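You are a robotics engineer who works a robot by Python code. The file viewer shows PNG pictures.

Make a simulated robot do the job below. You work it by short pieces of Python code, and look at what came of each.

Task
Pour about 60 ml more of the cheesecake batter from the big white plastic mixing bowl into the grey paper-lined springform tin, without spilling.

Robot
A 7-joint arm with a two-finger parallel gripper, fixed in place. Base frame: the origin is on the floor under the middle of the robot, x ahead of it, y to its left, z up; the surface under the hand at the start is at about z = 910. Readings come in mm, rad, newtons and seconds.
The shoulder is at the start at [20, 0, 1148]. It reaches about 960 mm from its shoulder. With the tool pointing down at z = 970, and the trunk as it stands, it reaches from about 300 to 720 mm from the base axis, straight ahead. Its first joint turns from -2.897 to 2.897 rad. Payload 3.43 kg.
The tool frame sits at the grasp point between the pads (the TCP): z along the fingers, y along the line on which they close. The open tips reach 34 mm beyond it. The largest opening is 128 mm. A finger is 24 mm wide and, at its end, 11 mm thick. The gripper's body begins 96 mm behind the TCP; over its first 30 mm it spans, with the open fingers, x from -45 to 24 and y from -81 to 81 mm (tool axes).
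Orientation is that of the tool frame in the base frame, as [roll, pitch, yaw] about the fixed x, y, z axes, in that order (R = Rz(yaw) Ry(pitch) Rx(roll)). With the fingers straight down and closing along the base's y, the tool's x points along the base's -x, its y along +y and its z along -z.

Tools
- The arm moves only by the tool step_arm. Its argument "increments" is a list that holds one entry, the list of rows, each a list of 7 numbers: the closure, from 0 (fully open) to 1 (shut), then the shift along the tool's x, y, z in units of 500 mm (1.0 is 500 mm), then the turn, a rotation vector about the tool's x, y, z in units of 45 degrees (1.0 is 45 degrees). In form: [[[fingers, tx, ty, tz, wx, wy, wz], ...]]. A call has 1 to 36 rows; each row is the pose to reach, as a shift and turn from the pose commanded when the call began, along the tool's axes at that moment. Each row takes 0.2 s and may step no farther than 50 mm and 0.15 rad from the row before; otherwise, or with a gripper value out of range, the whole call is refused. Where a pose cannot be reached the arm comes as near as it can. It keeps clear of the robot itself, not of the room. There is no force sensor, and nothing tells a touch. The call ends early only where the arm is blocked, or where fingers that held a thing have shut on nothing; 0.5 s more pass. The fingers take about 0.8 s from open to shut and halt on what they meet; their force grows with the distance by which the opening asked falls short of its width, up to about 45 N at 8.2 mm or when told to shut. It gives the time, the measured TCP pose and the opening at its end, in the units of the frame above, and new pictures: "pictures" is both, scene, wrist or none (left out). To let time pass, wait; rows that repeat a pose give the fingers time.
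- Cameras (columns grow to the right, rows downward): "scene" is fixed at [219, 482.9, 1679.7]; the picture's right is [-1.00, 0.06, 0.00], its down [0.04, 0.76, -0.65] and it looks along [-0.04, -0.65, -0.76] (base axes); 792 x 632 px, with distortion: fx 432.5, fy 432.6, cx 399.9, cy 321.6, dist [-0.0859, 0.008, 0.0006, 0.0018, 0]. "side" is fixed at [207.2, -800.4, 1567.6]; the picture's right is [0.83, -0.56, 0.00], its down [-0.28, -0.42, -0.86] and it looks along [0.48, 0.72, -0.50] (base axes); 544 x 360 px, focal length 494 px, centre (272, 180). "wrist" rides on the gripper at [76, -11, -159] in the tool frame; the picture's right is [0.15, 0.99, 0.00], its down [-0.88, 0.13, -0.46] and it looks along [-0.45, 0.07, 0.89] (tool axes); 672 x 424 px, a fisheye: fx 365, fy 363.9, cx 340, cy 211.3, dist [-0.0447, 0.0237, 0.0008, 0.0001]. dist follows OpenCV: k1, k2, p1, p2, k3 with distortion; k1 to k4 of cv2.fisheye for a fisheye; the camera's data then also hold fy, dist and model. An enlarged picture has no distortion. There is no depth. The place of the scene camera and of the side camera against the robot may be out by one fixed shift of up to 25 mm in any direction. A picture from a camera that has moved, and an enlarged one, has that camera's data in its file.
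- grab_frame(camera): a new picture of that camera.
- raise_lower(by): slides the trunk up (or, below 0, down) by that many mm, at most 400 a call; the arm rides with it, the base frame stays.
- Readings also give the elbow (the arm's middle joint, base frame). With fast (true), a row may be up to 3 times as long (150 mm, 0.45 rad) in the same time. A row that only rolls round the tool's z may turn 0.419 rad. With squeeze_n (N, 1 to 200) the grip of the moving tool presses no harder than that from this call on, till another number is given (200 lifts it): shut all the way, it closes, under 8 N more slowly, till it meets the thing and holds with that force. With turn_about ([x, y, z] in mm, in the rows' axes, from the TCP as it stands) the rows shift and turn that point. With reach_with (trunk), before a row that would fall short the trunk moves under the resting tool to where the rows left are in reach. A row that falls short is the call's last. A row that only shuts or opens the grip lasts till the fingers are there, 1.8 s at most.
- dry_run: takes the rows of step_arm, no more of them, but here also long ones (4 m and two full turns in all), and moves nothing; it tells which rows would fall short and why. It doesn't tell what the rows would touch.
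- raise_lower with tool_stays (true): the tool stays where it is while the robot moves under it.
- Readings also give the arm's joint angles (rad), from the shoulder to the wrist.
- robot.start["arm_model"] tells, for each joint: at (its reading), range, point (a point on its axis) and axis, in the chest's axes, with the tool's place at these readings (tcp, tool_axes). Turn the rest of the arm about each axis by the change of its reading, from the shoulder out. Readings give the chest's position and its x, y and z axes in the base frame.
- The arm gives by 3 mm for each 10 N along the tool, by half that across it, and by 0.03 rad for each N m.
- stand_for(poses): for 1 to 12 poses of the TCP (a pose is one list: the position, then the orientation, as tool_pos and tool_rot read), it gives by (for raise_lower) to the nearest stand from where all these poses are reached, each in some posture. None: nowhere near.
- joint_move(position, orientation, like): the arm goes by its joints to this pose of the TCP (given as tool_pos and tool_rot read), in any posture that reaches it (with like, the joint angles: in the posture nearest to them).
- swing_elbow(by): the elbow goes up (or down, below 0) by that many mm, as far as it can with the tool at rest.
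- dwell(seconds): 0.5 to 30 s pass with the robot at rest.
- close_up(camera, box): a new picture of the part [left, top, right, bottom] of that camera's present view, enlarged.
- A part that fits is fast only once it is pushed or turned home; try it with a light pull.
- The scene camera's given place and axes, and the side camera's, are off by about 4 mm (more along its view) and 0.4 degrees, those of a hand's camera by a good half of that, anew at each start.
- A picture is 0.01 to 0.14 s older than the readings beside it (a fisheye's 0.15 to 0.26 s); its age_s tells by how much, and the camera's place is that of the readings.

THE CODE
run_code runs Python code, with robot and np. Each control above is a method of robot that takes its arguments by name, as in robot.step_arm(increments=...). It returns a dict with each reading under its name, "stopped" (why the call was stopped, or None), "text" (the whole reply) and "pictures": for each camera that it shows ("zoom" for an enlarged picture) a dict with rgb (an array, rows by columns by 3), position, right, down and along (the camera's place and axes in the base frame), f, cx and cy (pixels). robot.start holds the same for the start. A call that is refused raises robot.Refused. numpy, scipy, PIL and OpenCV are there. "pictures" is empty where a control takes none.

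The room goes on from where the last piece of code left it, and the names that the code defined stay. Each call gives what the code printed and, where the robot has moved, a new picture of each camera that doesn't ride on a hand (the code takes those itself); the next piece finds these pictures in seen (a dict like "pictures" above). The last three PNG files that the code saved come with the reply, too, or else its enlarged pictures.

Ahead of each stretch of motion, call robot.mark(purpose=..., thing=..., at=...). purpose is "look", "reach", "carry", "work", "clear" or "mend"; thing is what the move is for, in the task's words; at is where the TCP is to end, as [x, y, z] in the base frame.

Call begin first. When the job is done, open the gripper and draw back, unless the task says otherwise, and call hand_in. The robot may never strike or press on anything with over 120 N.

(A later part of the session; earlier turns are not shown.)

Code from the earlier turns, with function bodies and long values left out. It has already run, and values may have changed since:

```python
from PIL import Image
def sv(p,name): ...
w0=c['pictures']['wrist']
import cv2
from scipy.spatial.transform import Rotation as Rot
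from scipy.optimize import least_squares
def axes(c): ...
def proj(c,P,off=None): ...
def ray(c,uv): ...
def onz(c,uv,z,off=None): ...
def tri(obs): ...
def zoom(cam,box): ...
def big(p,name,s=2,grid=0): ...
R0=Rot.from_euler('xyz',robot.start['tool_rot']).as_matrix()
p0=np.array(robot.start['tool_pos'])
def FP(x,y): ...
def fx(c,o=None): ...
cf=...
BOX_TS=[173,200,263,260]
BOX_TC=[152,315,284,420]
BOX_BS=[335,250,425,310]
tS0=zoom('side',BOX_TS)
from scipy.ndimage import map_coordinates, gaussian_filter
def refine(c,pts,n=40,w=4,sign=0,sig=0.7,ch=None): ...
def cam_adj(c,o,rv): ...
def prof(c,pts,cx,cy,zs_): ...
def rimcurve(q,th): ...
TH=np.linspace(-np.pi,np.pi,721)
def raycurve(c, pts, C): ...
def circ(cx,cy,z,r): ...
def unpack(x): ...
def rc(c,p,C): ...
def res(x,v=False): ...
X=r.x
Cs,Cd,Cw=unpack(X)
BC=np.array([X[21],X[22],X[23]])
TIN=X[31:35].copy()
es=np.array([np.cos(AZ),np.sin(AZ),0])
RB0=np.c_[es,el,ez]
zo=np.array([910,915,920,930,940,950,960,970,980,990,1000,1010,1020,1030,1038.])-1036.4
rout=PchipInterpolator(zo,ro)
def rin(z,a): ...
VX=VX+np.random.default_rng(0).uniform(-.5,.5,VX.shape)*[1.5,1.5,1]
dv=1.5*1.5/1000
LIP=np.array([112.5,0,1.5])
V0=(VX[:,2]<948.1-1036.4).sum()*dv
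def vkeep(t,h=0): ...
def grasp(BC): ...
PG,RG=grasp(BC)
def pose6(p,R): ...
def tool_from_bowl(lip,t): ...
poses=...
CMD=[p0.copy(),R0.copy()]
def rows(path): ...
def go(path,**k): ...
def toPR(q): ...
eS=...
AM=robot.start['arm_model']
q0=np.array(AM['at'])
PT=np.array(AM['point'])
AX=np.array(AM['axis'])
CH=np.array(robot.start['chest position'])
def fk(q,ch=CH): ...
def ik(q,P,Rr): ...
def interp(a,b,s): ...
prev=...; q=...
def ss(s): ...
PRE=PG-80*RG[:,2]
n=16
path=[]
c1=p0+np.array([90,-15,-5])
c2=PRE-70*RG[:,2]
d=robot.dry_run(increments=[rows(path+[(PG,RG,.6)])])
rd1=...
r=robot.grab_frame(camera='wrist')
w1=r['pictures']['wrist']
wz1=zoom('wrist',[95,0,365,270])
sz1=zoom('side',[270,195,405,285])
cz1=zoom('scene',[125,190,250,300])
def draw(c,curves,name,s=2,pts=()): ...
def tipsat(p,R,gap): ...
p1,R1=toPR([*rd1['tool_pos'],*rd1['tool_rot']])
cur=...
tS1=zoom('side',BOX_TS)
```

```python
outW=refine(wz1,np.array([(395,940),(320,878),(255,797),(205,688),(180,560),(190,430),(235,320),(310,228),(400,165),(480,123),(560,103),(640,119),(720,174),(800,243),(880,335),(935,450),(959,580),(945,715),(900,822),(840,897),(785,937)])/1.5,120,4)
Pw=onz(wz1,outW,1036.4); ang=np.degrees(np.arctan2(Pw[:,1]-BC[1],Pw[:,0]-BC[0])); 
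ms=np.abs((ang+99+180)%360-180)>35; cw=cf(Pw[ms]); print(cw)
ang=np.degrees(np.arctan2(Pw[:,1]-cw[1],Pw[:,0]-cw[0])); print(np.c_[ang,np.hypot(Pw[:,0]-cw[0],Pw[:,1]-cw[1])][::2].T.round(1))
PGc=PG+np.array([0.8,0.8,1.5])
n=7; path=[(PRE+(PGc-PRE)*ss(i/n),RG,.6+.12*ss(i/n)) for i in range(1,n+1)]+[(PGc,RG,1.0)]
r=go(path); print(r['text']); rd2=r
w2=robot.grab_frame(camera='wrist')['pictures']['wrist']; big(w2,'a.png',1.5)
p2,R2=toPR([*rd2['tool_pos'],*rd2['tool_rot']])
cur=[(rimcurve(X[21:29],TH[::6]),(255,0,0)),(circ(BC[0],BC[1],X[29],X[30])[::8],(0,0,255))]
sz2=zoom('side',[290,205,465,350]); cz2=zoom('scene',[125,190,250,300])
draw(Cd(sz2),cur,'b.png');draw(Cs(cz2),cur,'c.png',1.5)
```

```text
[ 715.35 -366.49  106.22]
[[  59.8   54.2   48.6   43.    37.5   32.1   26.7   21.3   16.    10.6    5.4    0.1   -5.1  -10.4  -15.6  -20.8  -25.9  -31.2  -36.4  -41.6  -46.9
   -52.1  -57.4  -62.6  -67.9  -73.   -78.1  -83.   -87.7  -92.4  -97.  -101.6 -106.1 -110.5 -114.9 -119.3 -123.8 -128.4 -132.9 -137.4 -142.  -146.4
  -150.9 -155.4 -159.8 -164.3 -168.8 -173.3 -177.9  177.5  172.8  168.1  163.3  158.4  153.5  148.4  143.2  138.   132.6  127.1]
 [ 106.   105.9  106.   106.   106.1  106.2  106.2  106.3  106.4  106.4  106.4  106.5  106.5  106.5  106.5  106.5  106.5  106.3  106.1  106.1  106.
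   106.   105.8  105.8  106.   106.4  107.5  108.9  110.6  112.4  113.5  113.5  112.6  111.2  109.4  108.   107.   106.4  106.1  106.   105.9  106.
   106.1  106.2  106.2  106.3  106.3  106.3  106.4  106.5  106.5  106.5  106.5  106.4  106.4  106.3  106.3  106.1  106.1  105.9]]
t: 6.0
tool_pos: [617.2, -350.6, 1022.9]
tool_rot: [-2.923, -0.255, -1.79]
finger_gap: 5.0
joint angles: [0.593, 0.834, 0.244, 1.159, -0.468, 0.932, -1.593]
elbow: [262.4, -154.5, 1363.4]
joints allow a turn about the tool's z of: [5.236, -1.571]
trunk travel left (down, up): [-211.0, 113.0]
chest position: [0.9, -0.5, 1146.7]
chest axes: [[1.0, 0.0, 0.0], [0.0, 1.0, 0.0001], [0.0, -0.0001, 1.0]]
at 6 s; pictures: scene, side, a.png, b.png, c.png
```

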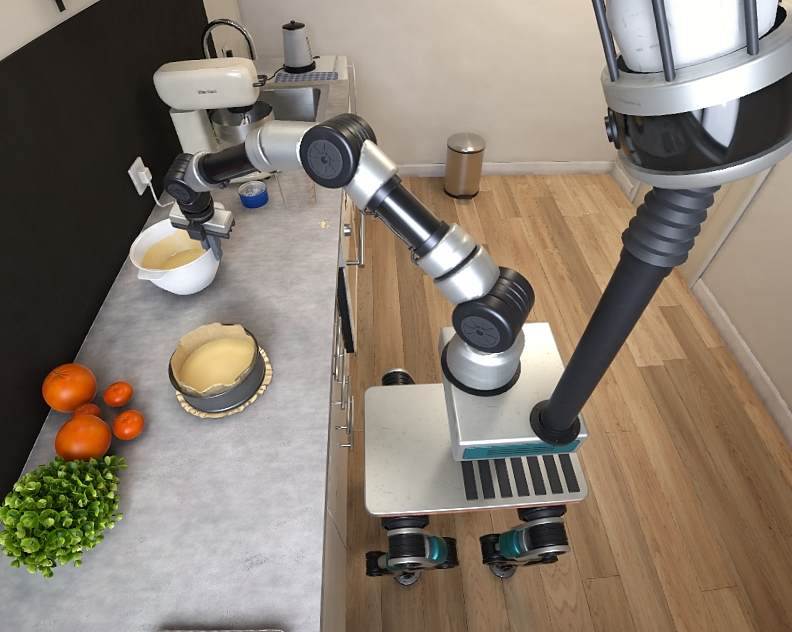

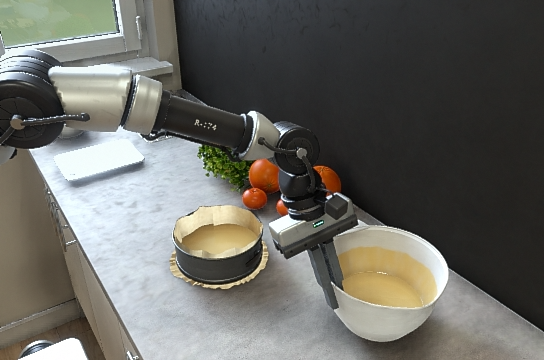

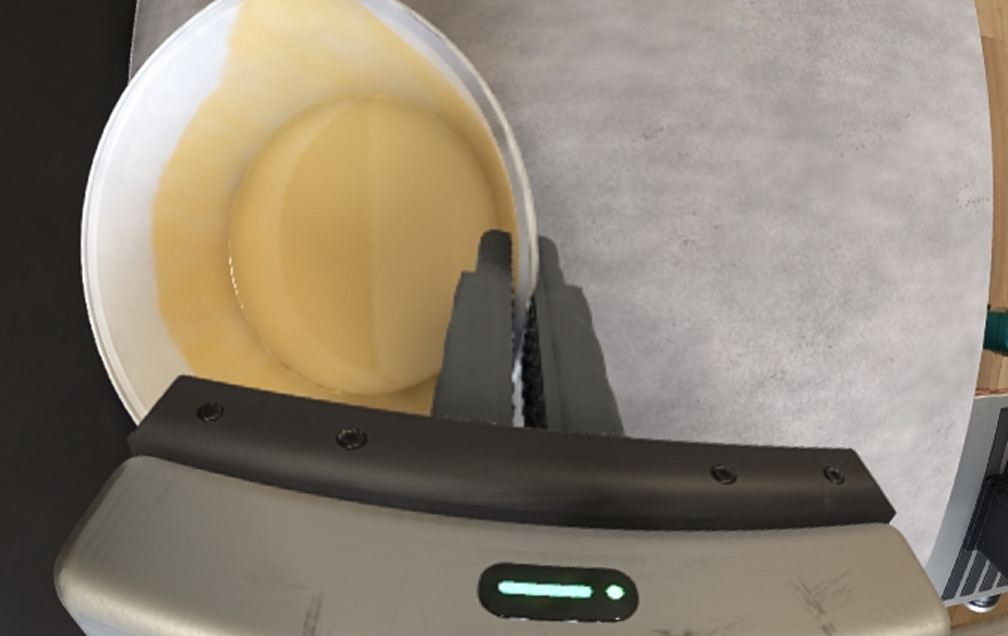

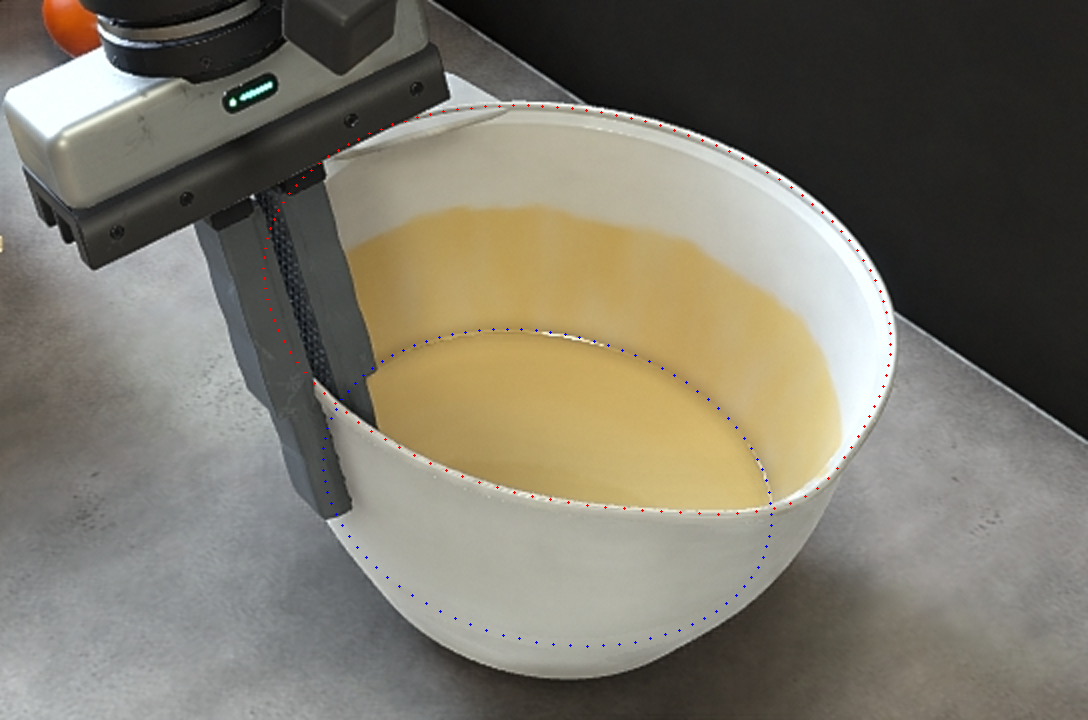

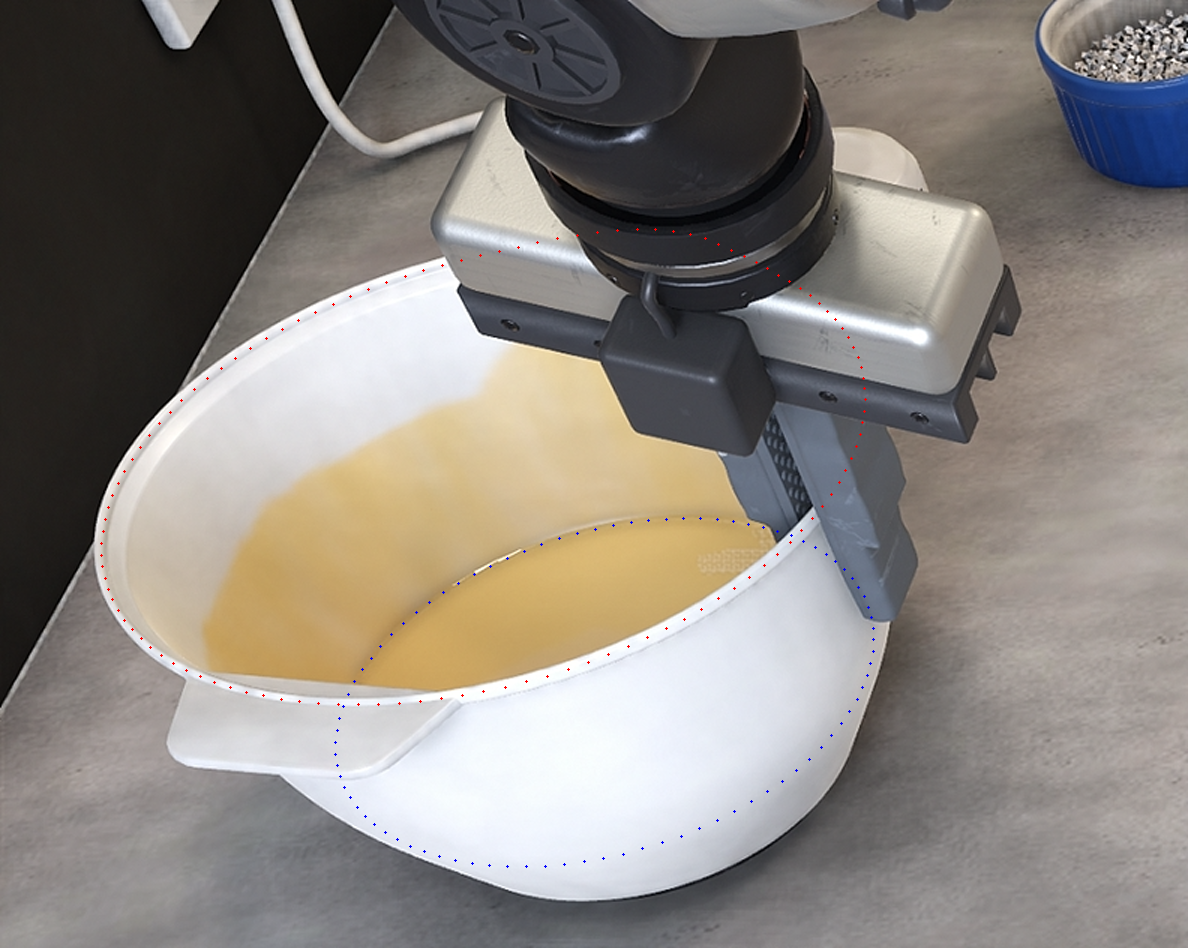

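```python
BOX_W=[45,0,375,290]; BOX_WL=[140,55,350,270]
wz2=zoom('wrist',BOX_W); wl2=zoom('wrist',BOX_WL); bS2=zoom('side',BOX_BS)
def totool(c,p,R):
    d=dict(c); d['position']=R.T@(np.array(c['position'])-p)
    for k in ('right','down','along'): d[k]=R.T@np.array(c[k])
    return d
def PR(r): return toPR([*r['tool_pos'],*r['tool_rot']])
robot.mark(purpose='carry',thing='big white plastic mixing bowl',at=[480,65,1135])
PL=PGc+np.array([-12,15,100]); n=10
path=[]
for i in range(1,n+1):
    s=ss(i/n); path.append((PGc+np.array([-12*s*s,15*s*s,100*s]),RG,1.))
r=go(path); print(r['text']); rd3=r
wz3=zoom('wrist',BOX_W); big(wz2,'a.png',1.5); big(wz3,'b.png',1.5)
sz3=zoom('side',[280,140,475,310]); big(sz3,'c.png')
```

```text
t: 9.1
tool_pos: [606.3, -333.2, 1122.0]
tool_rot: [-2.945, -0.256, -1.777]
finger_gap: 4.9
joint angles: [0.592, 0.71, 0.274, 1.091, -0.424, 1.14, -1.658]
elbow: [242.8, -138.0, 1399.8]
joints allow a turn about the tool's z of: [5.061, -1.571]
trunk travel left (down, up): [-211.0, 113.0]
chest position: [1.4, -0.6, 1146.7]
chest axes: [[1.0, 0.0, -0.0006], [0.0, 1.0, 0.0003], [0.0006, -0.0003, 1.0]]
at 9 s; pictures: scene, side, a.png, b.png, c.png
```

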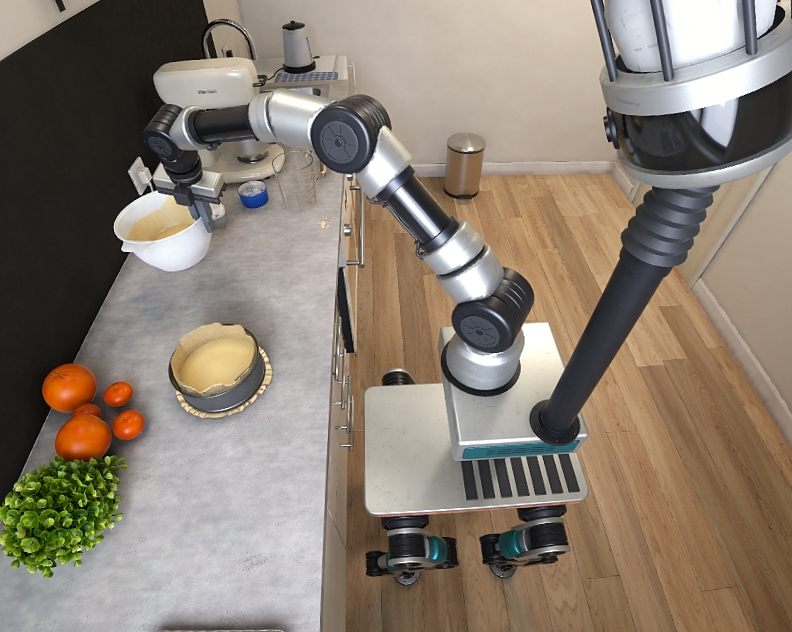

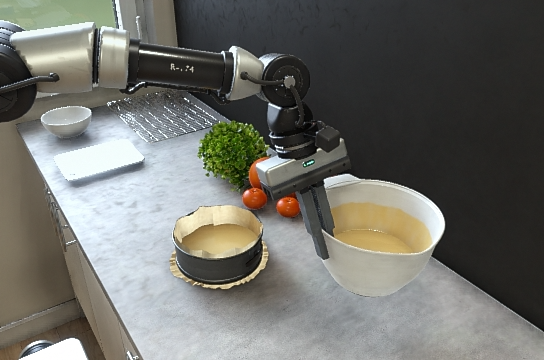

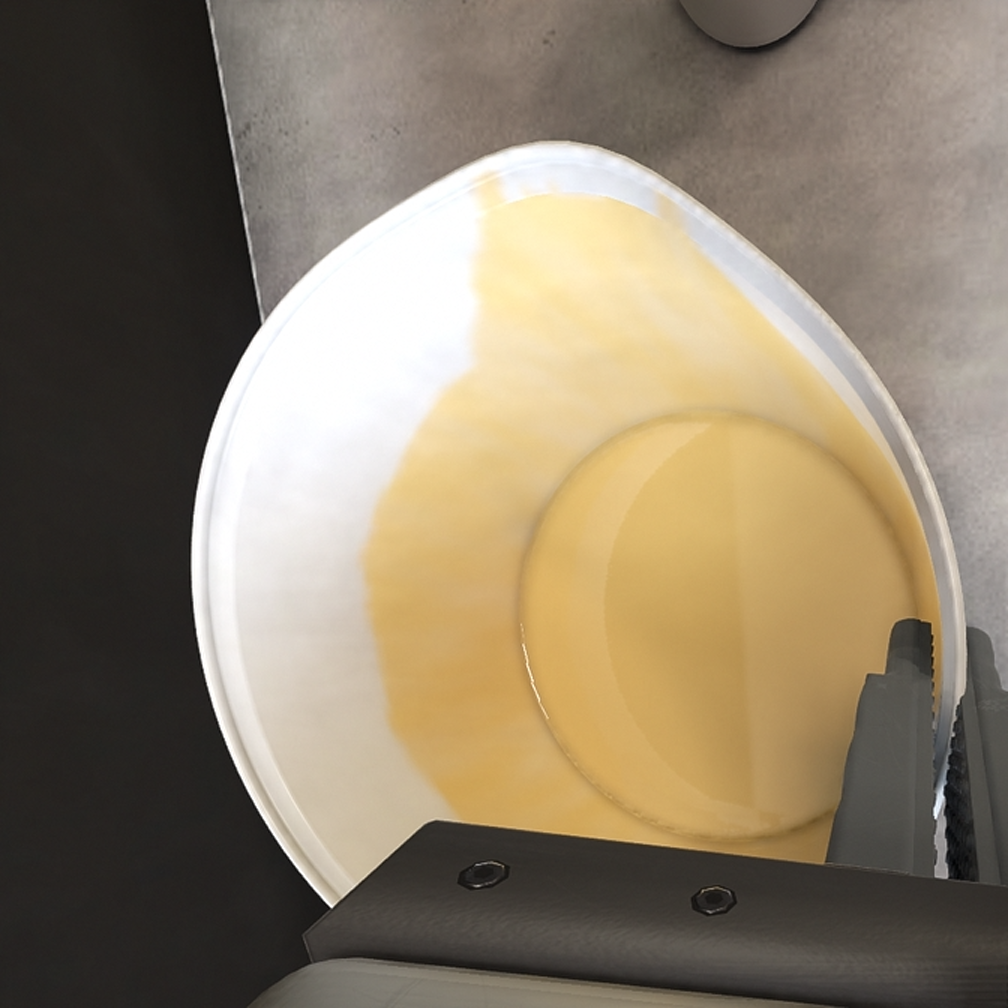

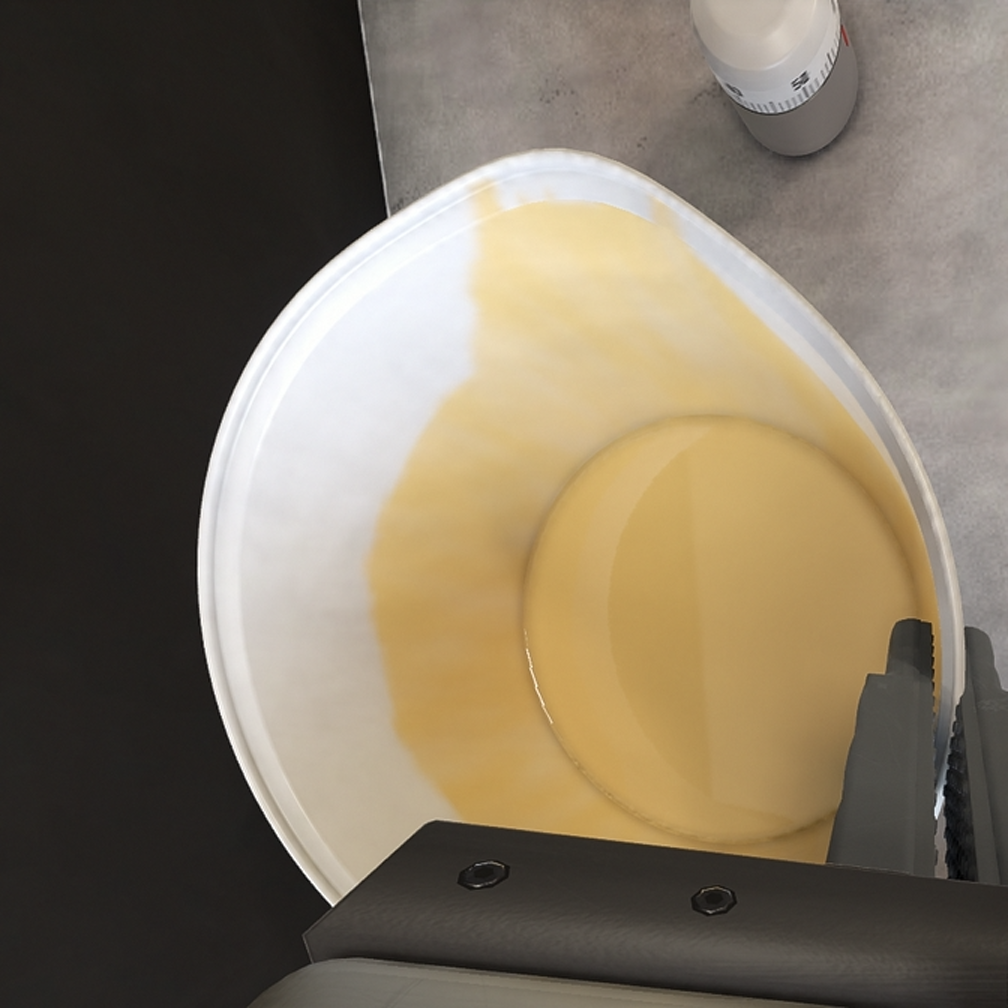

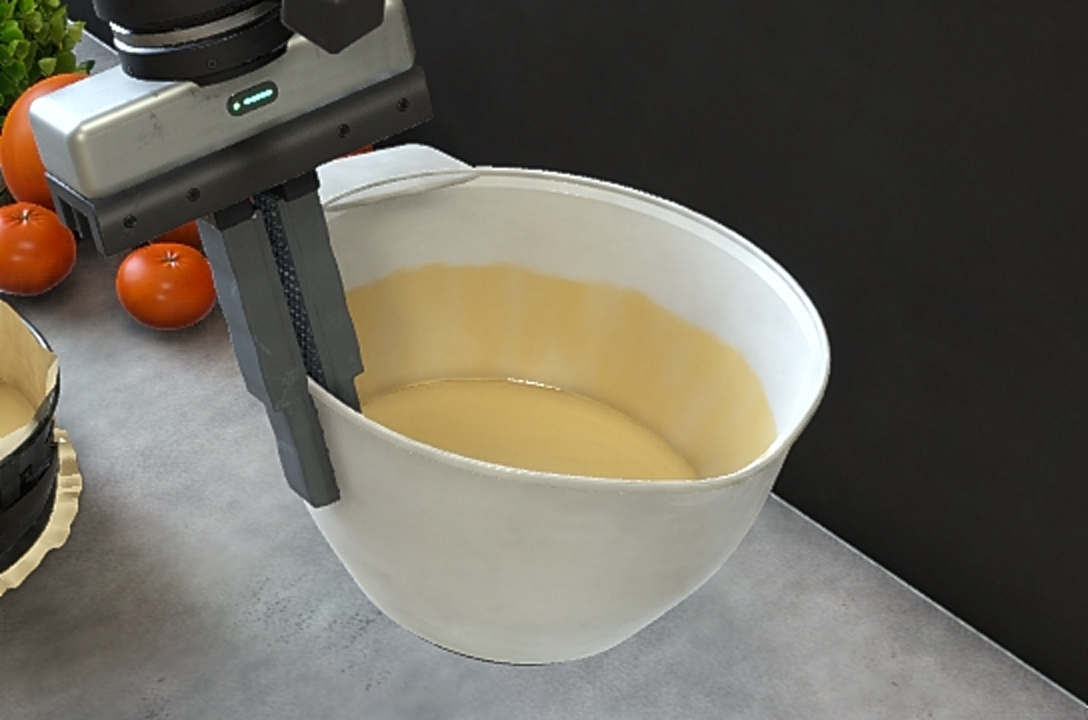

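```python
wl3=zoom('wrist',BOX_WL)
RIMB=rimcurve([0,0,0,104.5,7.5,.28,0,0],TH)
def bowlW(B,P): return P@B[1].T+B[0]
def edge_model(c,B,a0,a1,n,w,sign=0):
    th=np.radians(np.linspace(a0,a1,n)); C=bowlW(B,rimcurve([0,0,0,106.3,7.5,.28,0,0],th)); uv=proj(c,C)
    return refine(c,uv,n,w,sign)
def fitbowl(c,B,spans=((-62,125),),ws=(10,3),extra=()):
    B0=B
    for w in ws:
        E=np.concatenate([edge_model(c,B,a,b,int(abs(b-a)/2),w,-1) for a,b in spans])
        mk=lambda x:(B0[0]+x[:3],B0[1]@Rot.from_rotvec(x[3:]/100).as_matrix())
        def f(x):
            C=bowlW(mk(x),RIMB); return np.concatenate([(rc(c,E,C)-1.8)/.2,x/10]+[(rc(c2,E2,C)-o2)/.6 for c2,E2,o2 in extra])
        r=least_squares(f,np.zeros(6),loss='cauchy',max_nfev=25); B=mk(r.x)
    return B,np.median(np.abs(r.fun[:len(E)]))*.2
p3,R3=PR(rd3)
B1,e=fitbowl(wz1,(np.array([715.3,-366.5,1036.4]),RB0),spans=((-130,155),)); print(B1[0],np.degrees(Rot.from_matrix(RB0.T@B1[1]).as_rotvec()),e)
B2,e=fitbowl(wz2,(np.array([715.3,-366.5,1036.4]),RB0)); print(B2[0],np.degrees(Rot.from_matrix(RB0.T@B2[1]).as_rotvec()),e)
H2=(R2.T@(B2[0]-p2),R2.T@B2[1])
B3,e=fitbowl(wz3,(p3+R3@H2[0],R3@H2[1])); print(B3[0],np.degrees(Rot.from_matrix(RB0.T@B3[1]).as_rotvec()),e)
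H3=(R3.T@(B3[0]-p3),R3.T@B3[1]); print(H2[0],H3[0],np.degrees(Rot.from_matrix(H2[1].T@H3[1]).as_rotvec()))
draw(wz3,[(bowlW(B3,RIMB[::6]),(255,0,0))],'a.png',1.5); draw(Cd(sz3),[(bowlW(B3,RIMB[::6]),(255,0,0))],'b.png')
aa=np.radians(np.arange(0,360,5)); OUT=np.array([[ (rout(z)+7.5*np.exp(-(((a+np.pi)%(2*np.pi)-np.pi)/.28)**2)*np.clip((z+35)/35,0,1))*np.cos(a),(rout(z))*np.sin(a),z] for z in np.linspace(zo[0],zo[-1],30) for a in aa]+[[rr*np.cos(a),rr*np.sin(a),zo[0]] for rr in (0,15,30,45) for a in aa])
def clear(B):
    P=bowlW(B,OUT); rr=np.hypot(P[:,0]-TIN[0],P[:,1]-TIN[1]); dr=np.maximum(np.maximum(72-rr,rr-94),0); dz=np.maximum(P[:,2]-992,0)
    return np.hypot(dr,dz).min().round(1),P[:,2].min().round(1)
def bowl_at(lip,t):
    RB=RB0@Rot.from_rotvec([0,np.radians(t),0]).as_matrix(); return (np.array(lip)-RB@LIP,RB)
for t in (30,36,40,44,48):
    for dz in (1050,1060,1070):
        print(t,dz,[clear(bowl_at(np.r_[TIN[:2],dz]+es*o,t)) for o in (-20,0,15)])
```

```text
[ 715.53 -366.43 1035.03] [ 0.31 -0.08 -1.61] 0.07032925560044845
[ 714.73 -365.23 1034.98] [-0.34 -0.1  -1.99] 0.06636147141701843
[ 701.32 -347.53 1132.36] [-1.92 -0.32 -1.14] 0.061853919545590275
[ -3.66 -98.95   8.22] [ -2.63 -96.32   7.56] [-0.36 -0.22  0.42]
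30 1050 [(np.float64(0.0), np.float64(967.5)), (np.float64(0.0), np.float64(967.5)), (np.float64(0.0), np.float64(967.5))]
30 1060 [(np.float64(3.4), np.float64(977.5)), (np.float64(0.0), np.float64(977.5)), (np.float64(0.0), np.float64(977.5))]
30 1070 [(np.float64(11.5), np.float64(987.5)), (np.float64(1.8), np.float64(987.5)), (np.float64(0.0), np.float64(987.5))]
36 1050 [(np.float64(3.7), np.float64(979.7)), (np.float64(0.0), np.float64(979.7)), (np.float64(0.0), np.float64(979.7))]
36 1060 [(np.float64(12.8), np.float64(989.7)), (np.float64(5.3), np.float64(989.7)), (np.float64(0.0), np.float64(989.7))]
36 1070 [(np.float64(22.0), np.float64(999.7)), (np.float64(14.0), np.float64(999.7)), (np.float64(9.4), np.float64(999.7))]
40 1050 [(np.float64(10.1), np.float64(988.2)), (np.float64(3.7), np.float64(988.2)), (np.float64(0.0), np.float64(988.2))]
40 1060 [(np.float64(19.5), np.float64(998.2)), (np.float64(12.7), np.float64(998.2)), (np.float64(8.0), np.float64(998.2))]
40 1070 [(np.float64(28.7), np.float64(1008.2)), (np.float64(22.1), np.float64(1008.2)), (np.float64(17.5), np.float64(1008.2))]
44 1050 [(np.float64(16.5), np.float64(996.7)), (np.float64(10.7), np.float64(996.7)), (np.float64(6.7), np.float64(996.7))]
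44 1060 [(np.float64(25.8), np.float64(1006.7)), (np.float64(20.5), np.float64(1006.7)), (np.float64(16.4), np.float64(1006.7))]
44 1070 [(np.float64(35.4), np.float64(1016.7)), (np.float64(30.0), np.float64(1016.7)), (np.float64(26.2), np.float64(1016.7))]
48 1050 [(np.float64(22.4), np.float64(1005.3)), (np.float64(18.1), np.float64(1005.3)), (np.float64(15.2), np.float64(1005.3))]
48 1060 [(np.float64(32.2), np.float64(1015.3)), (np.float64(27.8), np.float64(1015.3)), (np.float64(24.8), np.float64(1015.3))]
48 1070 [(np.float64(41.8), np.float64(1025.3)), (np.float64(37.6), np.float64(1025.3)), (np.float64(34.6), np.float64(1025.3))]
at 9 s; pictures: a.png, b.png
```

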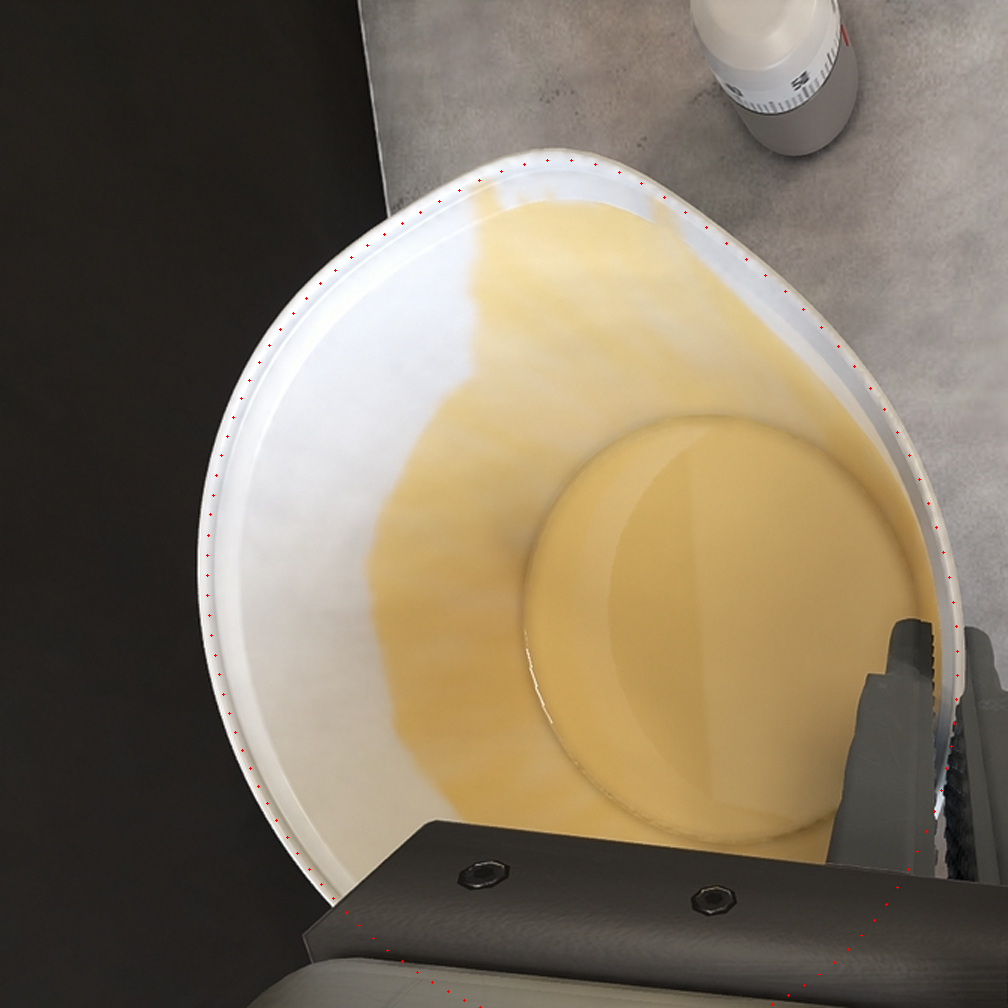

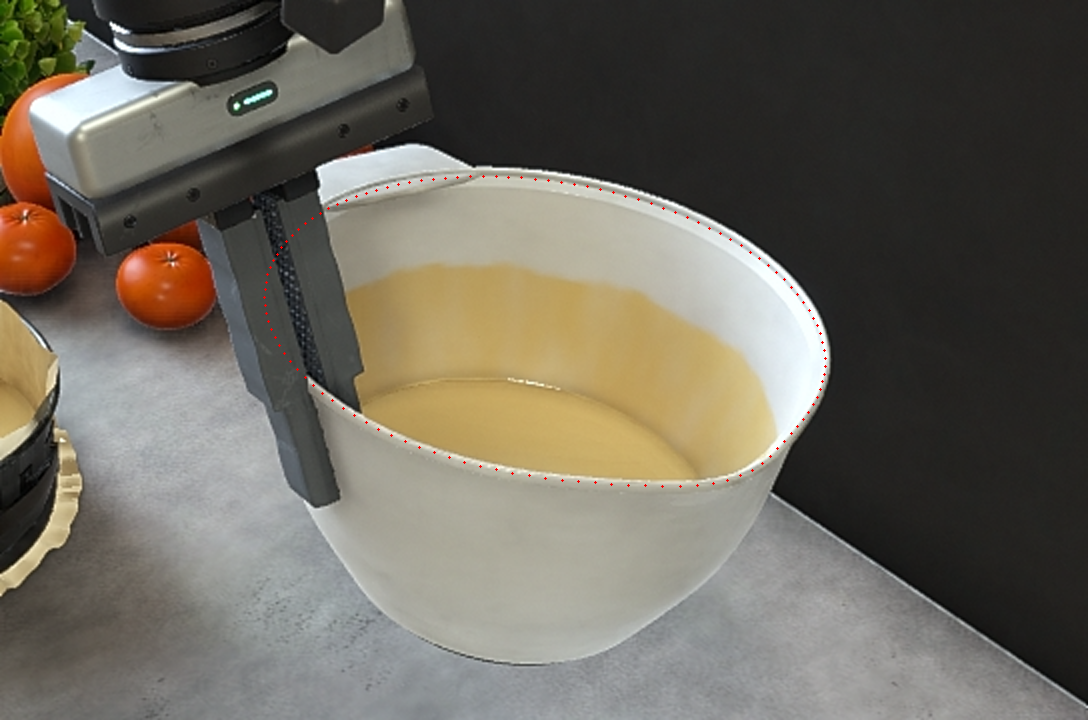

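```python
WT=totool(w0,p0,R0)
def toolpose(c):
    R=axes(c).T@np.linalg.inv(axes(WT).T); R=Rot.from_matrix(R).as_matrix(); return np.array(c['position'])-R@WT['position'],R
def inhand(c,B):
    p,R=toolpose(c); return (R.T@(B[0]-p),R.T@B[1])
H2=inhand(wz2,B2); H3=inhand(wz3,B3); print(H2[0],H3[0],np.degrees(Rot.from_matrix(H2[1].T@H3[1]).as_rotvec()),pose6(*toolpose(wz2)))
HC=(CMD[1].T@(B3[0]-CMD[0]),CMD[1].T@B3[1])
def cmd_for(B):
    R=B[1]@HC[1].T; return B[0]-R@HC[0],R
def lipz(t): return np.interp(t,[30,36,44,50],[1090,1078,1061,1052])
def pourB(t): return bowl_at(np.r_[TIN[:2],lipz(t)]+es*(-3),t)
Be=pourB(36); n=32; path=[]; cl=[]
for i in range(1,n+1):
    u=i/n; s=ss(u/.85); t=36*ss((u-.35)/.65)
    Rr=interp(B3,(B3[0],RB0),ss(u/.4))[1]@Rot.from_rotvec([0,np.radians(t),0]).as_matrix()
    o=B3[0]+(Be[0]-B3[0])*s; o[2]=B3[0][2]+(Be[0][2]-B3[0][2])*ss(u/.3)+9*ss(u/.3)*(1-ss((u-.7)/.3))
    cl.append(clear((o,Rr))[0]); path.append((*cmd_for((o,Rr)),1.))
print(np.array(cl))
d=robot.dry_run(increments=[rows(path)]); print(d['text'])
if min(cl)>17 and 'every row is in reach' in d['text']:
    robot.mark(purpose='carry',thing='big white plastic mixing bowl',at=path[-1][0].round(1).tolist())
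    r=go(path); print(r['text']); TILT=36
    wz4=zoom('wrist',BOX_W); sz4=zoom('side',[130,100,330,290]); tS4=zoom('side',BOX_TS)
    big(wz4,'a.png',1.5); big(sz4,'b.png'); big(tS4,'c.png')
```

```text
[ -3.12 -96.66   6.33] [ -4.56 -96.62   6.82] [-0.31 -0.2   0.46] [619.7998499279402, -351.0564950109024, 1021.5223668872312, -2.923777124900513, -0.2541454936921479, -1.7891135429284373]
[156.6 153.1 147.3 139.6 130.2 119.2 106.6  92.3  77.1  61.4  46.9  35.5  33.7  33.2  31.8  29.5  27.7  26.6  26.7  26.8  26.   24.3  22.1  21.
  20.2  20.9  21.8  22.   22.3  22.4  22.6  22.6]
every row is in reach
t: 15.8
tool_pos: [483.3, 64.2, 1130.3]
tool_rot: [-2.936, 0.373, -1.77]
finger_gap: 4.8
joint angles: [0.468, 0.115, 0.461, 1.988, 0.377, 0.805, -1.58]
elbow: [95.0, -21.1, 1502.7]
joints allow a turn about the tool's z of: [4.538, -1.396]
trunk travel left (down, up): [-211.0, 113.0]
chest position: [1.3, -0.4, 1146.7]
chest axes: [[1.0, 0.0, -0.0005], [0.0, 1.0, -0.0001], [0.0005, 0.0001, 1.0]]
at 16 s; pictures: scene, side, a.png, b.png, c.png
```

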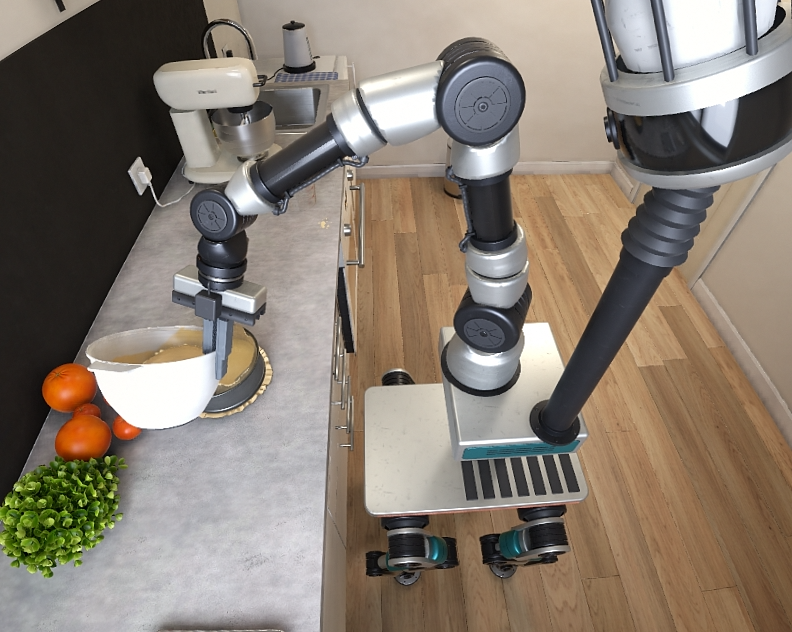

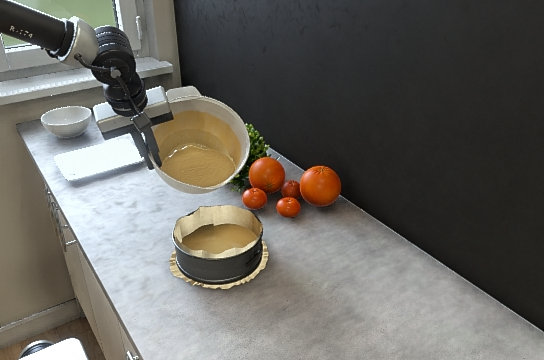

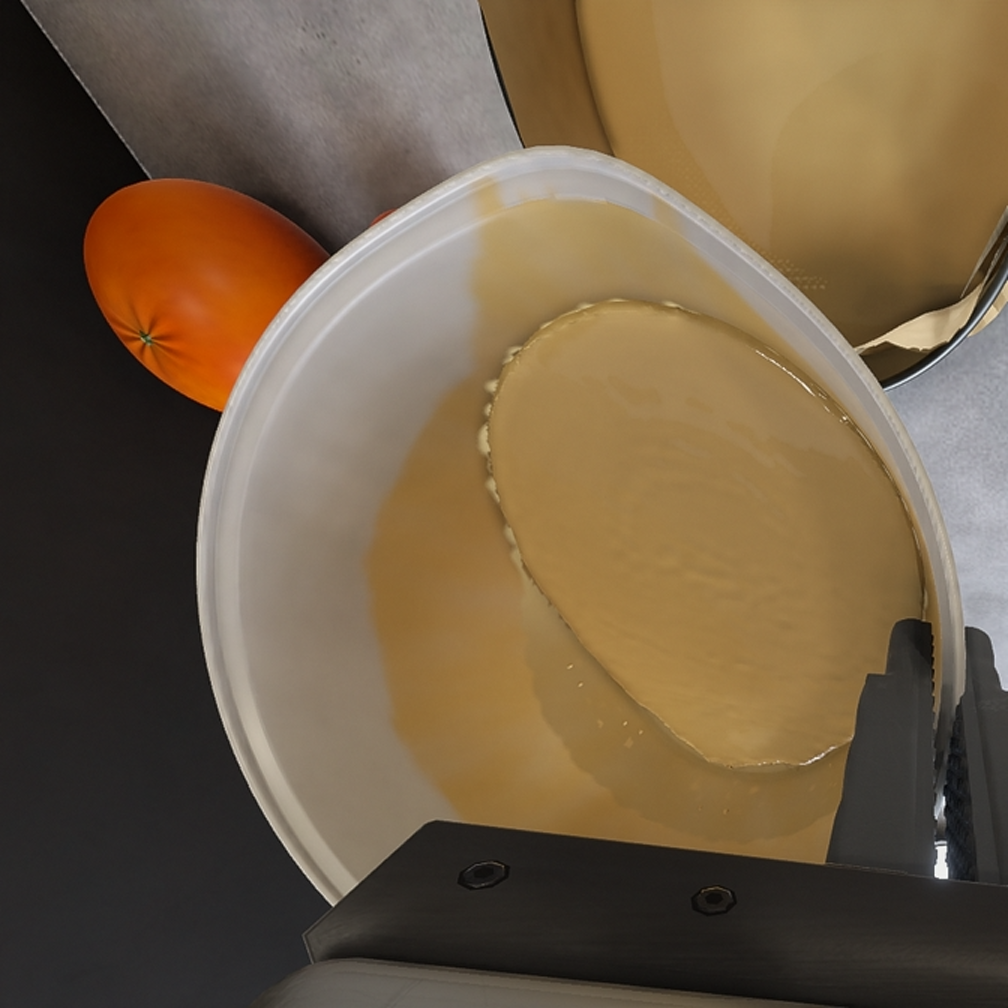

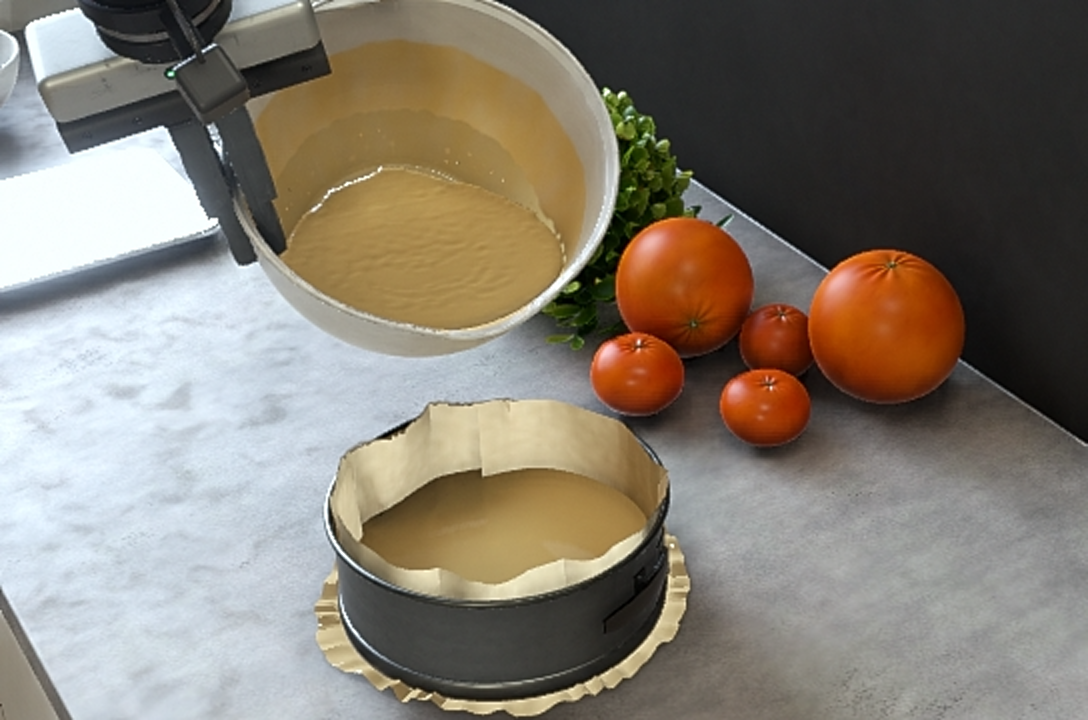

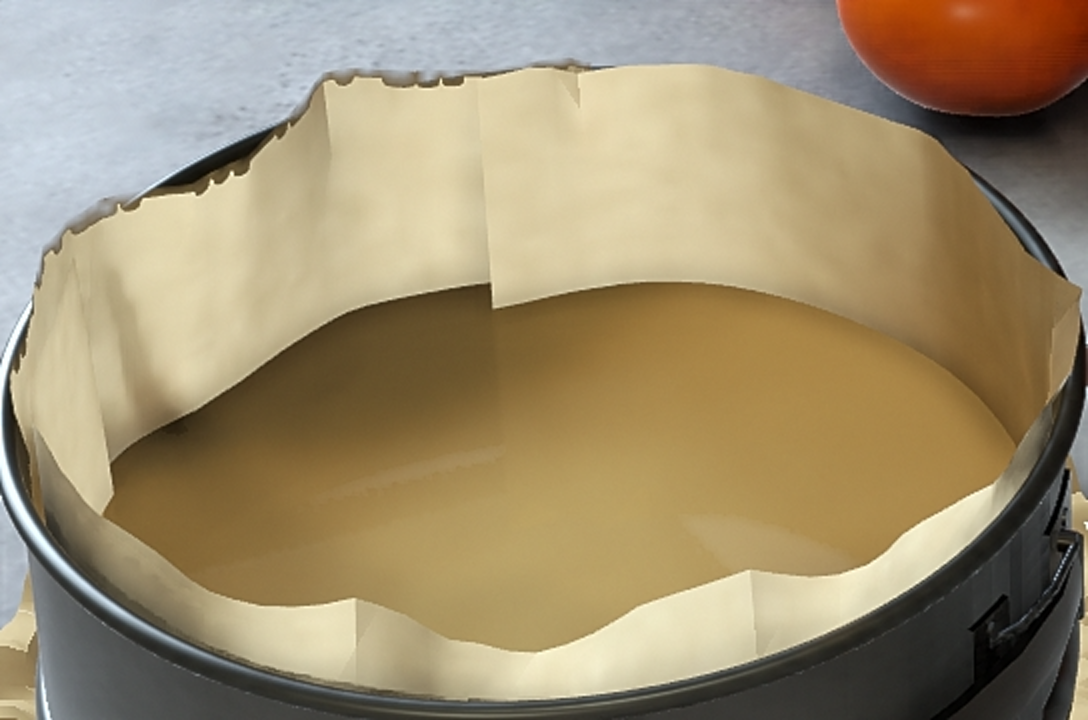

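```python
import time
tS4=zoom('side',BOX_TS); wz4=zoom('wrist',BOX_W)
cols=np.r_[np.arange(100,240,2),np.arange(254,420,2)]
base_guess=np.interp(cols,eS[:,0],eS[:,1])
def edge_rows(c,lo=-18,hi=5):
    g=gaussian_filter(c['rgb'][:,:,2].astype(float)*.5+c['rgb'][:,:,1]*.5,(0.9,0.9)); d=-np.gradient(g,axis=0); out=[]
    for x,y in zip(cols,base_guess):
        a=int(y+lo); v=d[a:int(y+hi),x]; i=int(np.clip(np.argmax(v),1,len(v)-2)); den=v[i-1]-2*v[i]+v[i+1]
        out.append(a+i+(0.5*(v[i-1]-v[i+1])/den if den<0 else 0))
    return np.array(out)
E0=edge_rows(tS4); cT=Cd(tS4); Pz=onz(cT,np.c_[cols,E0],935); du=proj(cT,Pz+[0,0,1])-proj(cT,Pz)
slope=np.r_[np.gradient(gaussian_filter(E0[:70],2),cols[:70]),np.gradient(gaussian_filter(E0[70:],2),cols[70:])]
K=du[:,1]-slope*du[:,0]; print(K[::15])
AREA=np.pi*86.5**2/1000
def level(c):
    dz=(edge_rows(c)-E0)/K; return np.median(dz),[round(float(np.median(a)),2) for a in np.array_split(dz,6)]
print(level(tS0),level(tS1),level(zoom('side',BOX_TS)),AREA)
p4,R4=toolpose(wz4)
B4,e=fitbowl(wz4,(p4+R4@H3[0],R4@H3[1]),spans=((-42,-3),(28,125))); H4=inhand(wz4,B4)
print(H4[0],np.degrees(Rot.from_matrix(H3[1].T@H4[1]).as_rotvec()),e,'tilt',np.degrees(Rot.from_matrix(RB0.T@B4[1]).as_rotvec()),'lip',bowlW(B4,LIP),clear(B4))
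def hitwall(c,B,uv):
    d=ray(c,uv)@B[1]; o=B[1].T@(np.array(c['position'])-B[0]); s=np.arange(100,420,.2); out=[]
    for dd in d:
        P=o+s[:,None]*dd; z=np.clip(P[:,2],zo[0],zo[-1]); ins=(np.hypot(P[:,0],P[:,1])<rin(z,np.arctan2(P[:,1],P[:,0])))&(P[:,2]>-122)&(P[:,2]<0)
        out.append(P[np.where(ins)[0][-1]] if ins.any() else [np.nan]*3)
    return np.array(out)
uv=np.array([(497,385),(520,345),(570,311),(630,301),(690,310),(760,348),(490,450),(500,510),(530,580),(570,630),(620,690),(680,745),(740,769),(810,764),(845,745)])/1.5
Pb=hitwall(wz4,B4,uv); Pw_=bowlW(B4,Pb); print(np.c_[Pb,Pw_[:,2]-bowlW(B4,LIP)[2]])
zz=np.sort(bowlW(B4,VX)[:,2]); print('model level below lip',zz[int(V0/dv)]-bowlW(B4,LIP)[2])
big(wz4,'a.png',1.5)
```

```text
[-2.28 -2.37 -2.32 -2.23 -2.21 -2.22 -2.2  -2.18 -2.17 -2.16 -2.16]
(np.float64(0.008348517682527326), [0.01, 0.02, 0.02, 0.01, 0.01, -0.0]) (np.float64(0.007954086403798835), [0.01, 0.01, 0.02, 0.01, 0.01, 0.0]) (np.float64(-0.00013977362146657895), [0.0, 0.0, -0.0, -0.0, 0.0, -0.0]) 23.50618163232223
[ -3.04 -98.18   9.52] [ 0.41  0.82 -0.19] 0.02629565947319268 tilt [ 0.19 36.5  -0.55] lip [ 564.83  -49.14 1074.38] (np.float64(19.9), np.float64(1005.2))
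[[  71.06   60.32  -49.71  -16.52]
 [  81.86   46.86  -42.45  -17.11]
 [  91.3    26.95  -37.02  -18.35]
 [  95.17    7.26  -34.95  -18.99]
 [  94.84  -10.63  -35.18  -18.99]
 [  89.94  -27.99  -43.77  -22.98]
 [  52.43   73.41  -62.87  -16.01]
 [  33.31   79.38  -75.45  -14.75]
 [   8.84   77.98  -90.73  -12.47]
 [  -9.79   69.5  -104.63  -12.57]
 [ -33.44   52.84 -117.06   -8.5 ]
 [ -53.35   24.91 -121.38   -0.14]
 [ -58.35   -3.85 -121.7     2.58]
 [ -48.94  -35.46 -119.82   -1.51]
 [ -37.09  -49.97 -117.56   -6.74]]
model level below lip -13.756849844591216
at 19 s; pictures: a.png
```

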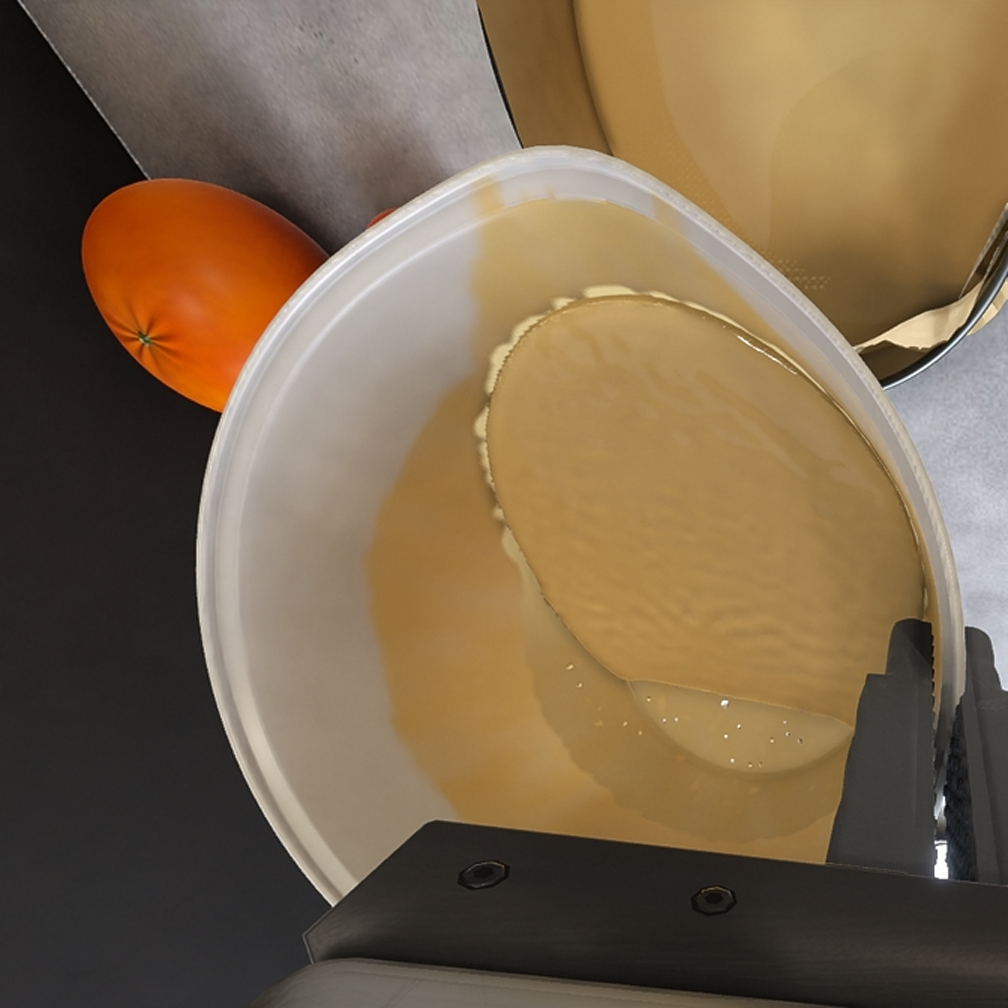

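```python
def tilt_to(t1,n,smooth=True,**k):
    global TILT
    path=[(*cmd_for(pourB(TILT+(t1-TILT)*(ss(i/n) if smooth else i/n))),1.) for i in range(1,n+1)]
    r=go(path,**k); TILT=t1; return r
robot.mark(purpose='work',thing='cheesecake batter from the mixing bowl into the springform tin',at=cmd_for(pourB(47))[0].round(1).tolist())
r=tilt_to(44.5,12); print(r['t'],r['tool_pos'],r['tool_rot'],r['finger_gap'])
LOG=[]
z=zoom('side',BOX_TS); l=level(z); print(l); LOG.append((r['t'],TILT,l[0]*AREA))
wz5=zoom('wrist',BOX_W); sz5=zoom('side',[150,150,290,290]); big(wz5,'a.png',1.5); big(sz5,'b.png')
```

```text
21.6 [481.6, 55.1, 1126.7] [-2.944, 0.524, -1.773] 4.8
(np.float64(-0.0010128716014265), [-0.0, -0.0, -0.0, -0.0, -0.0, -0.0])
at 22 s; pictures: scene, side, a.png, b.png
```

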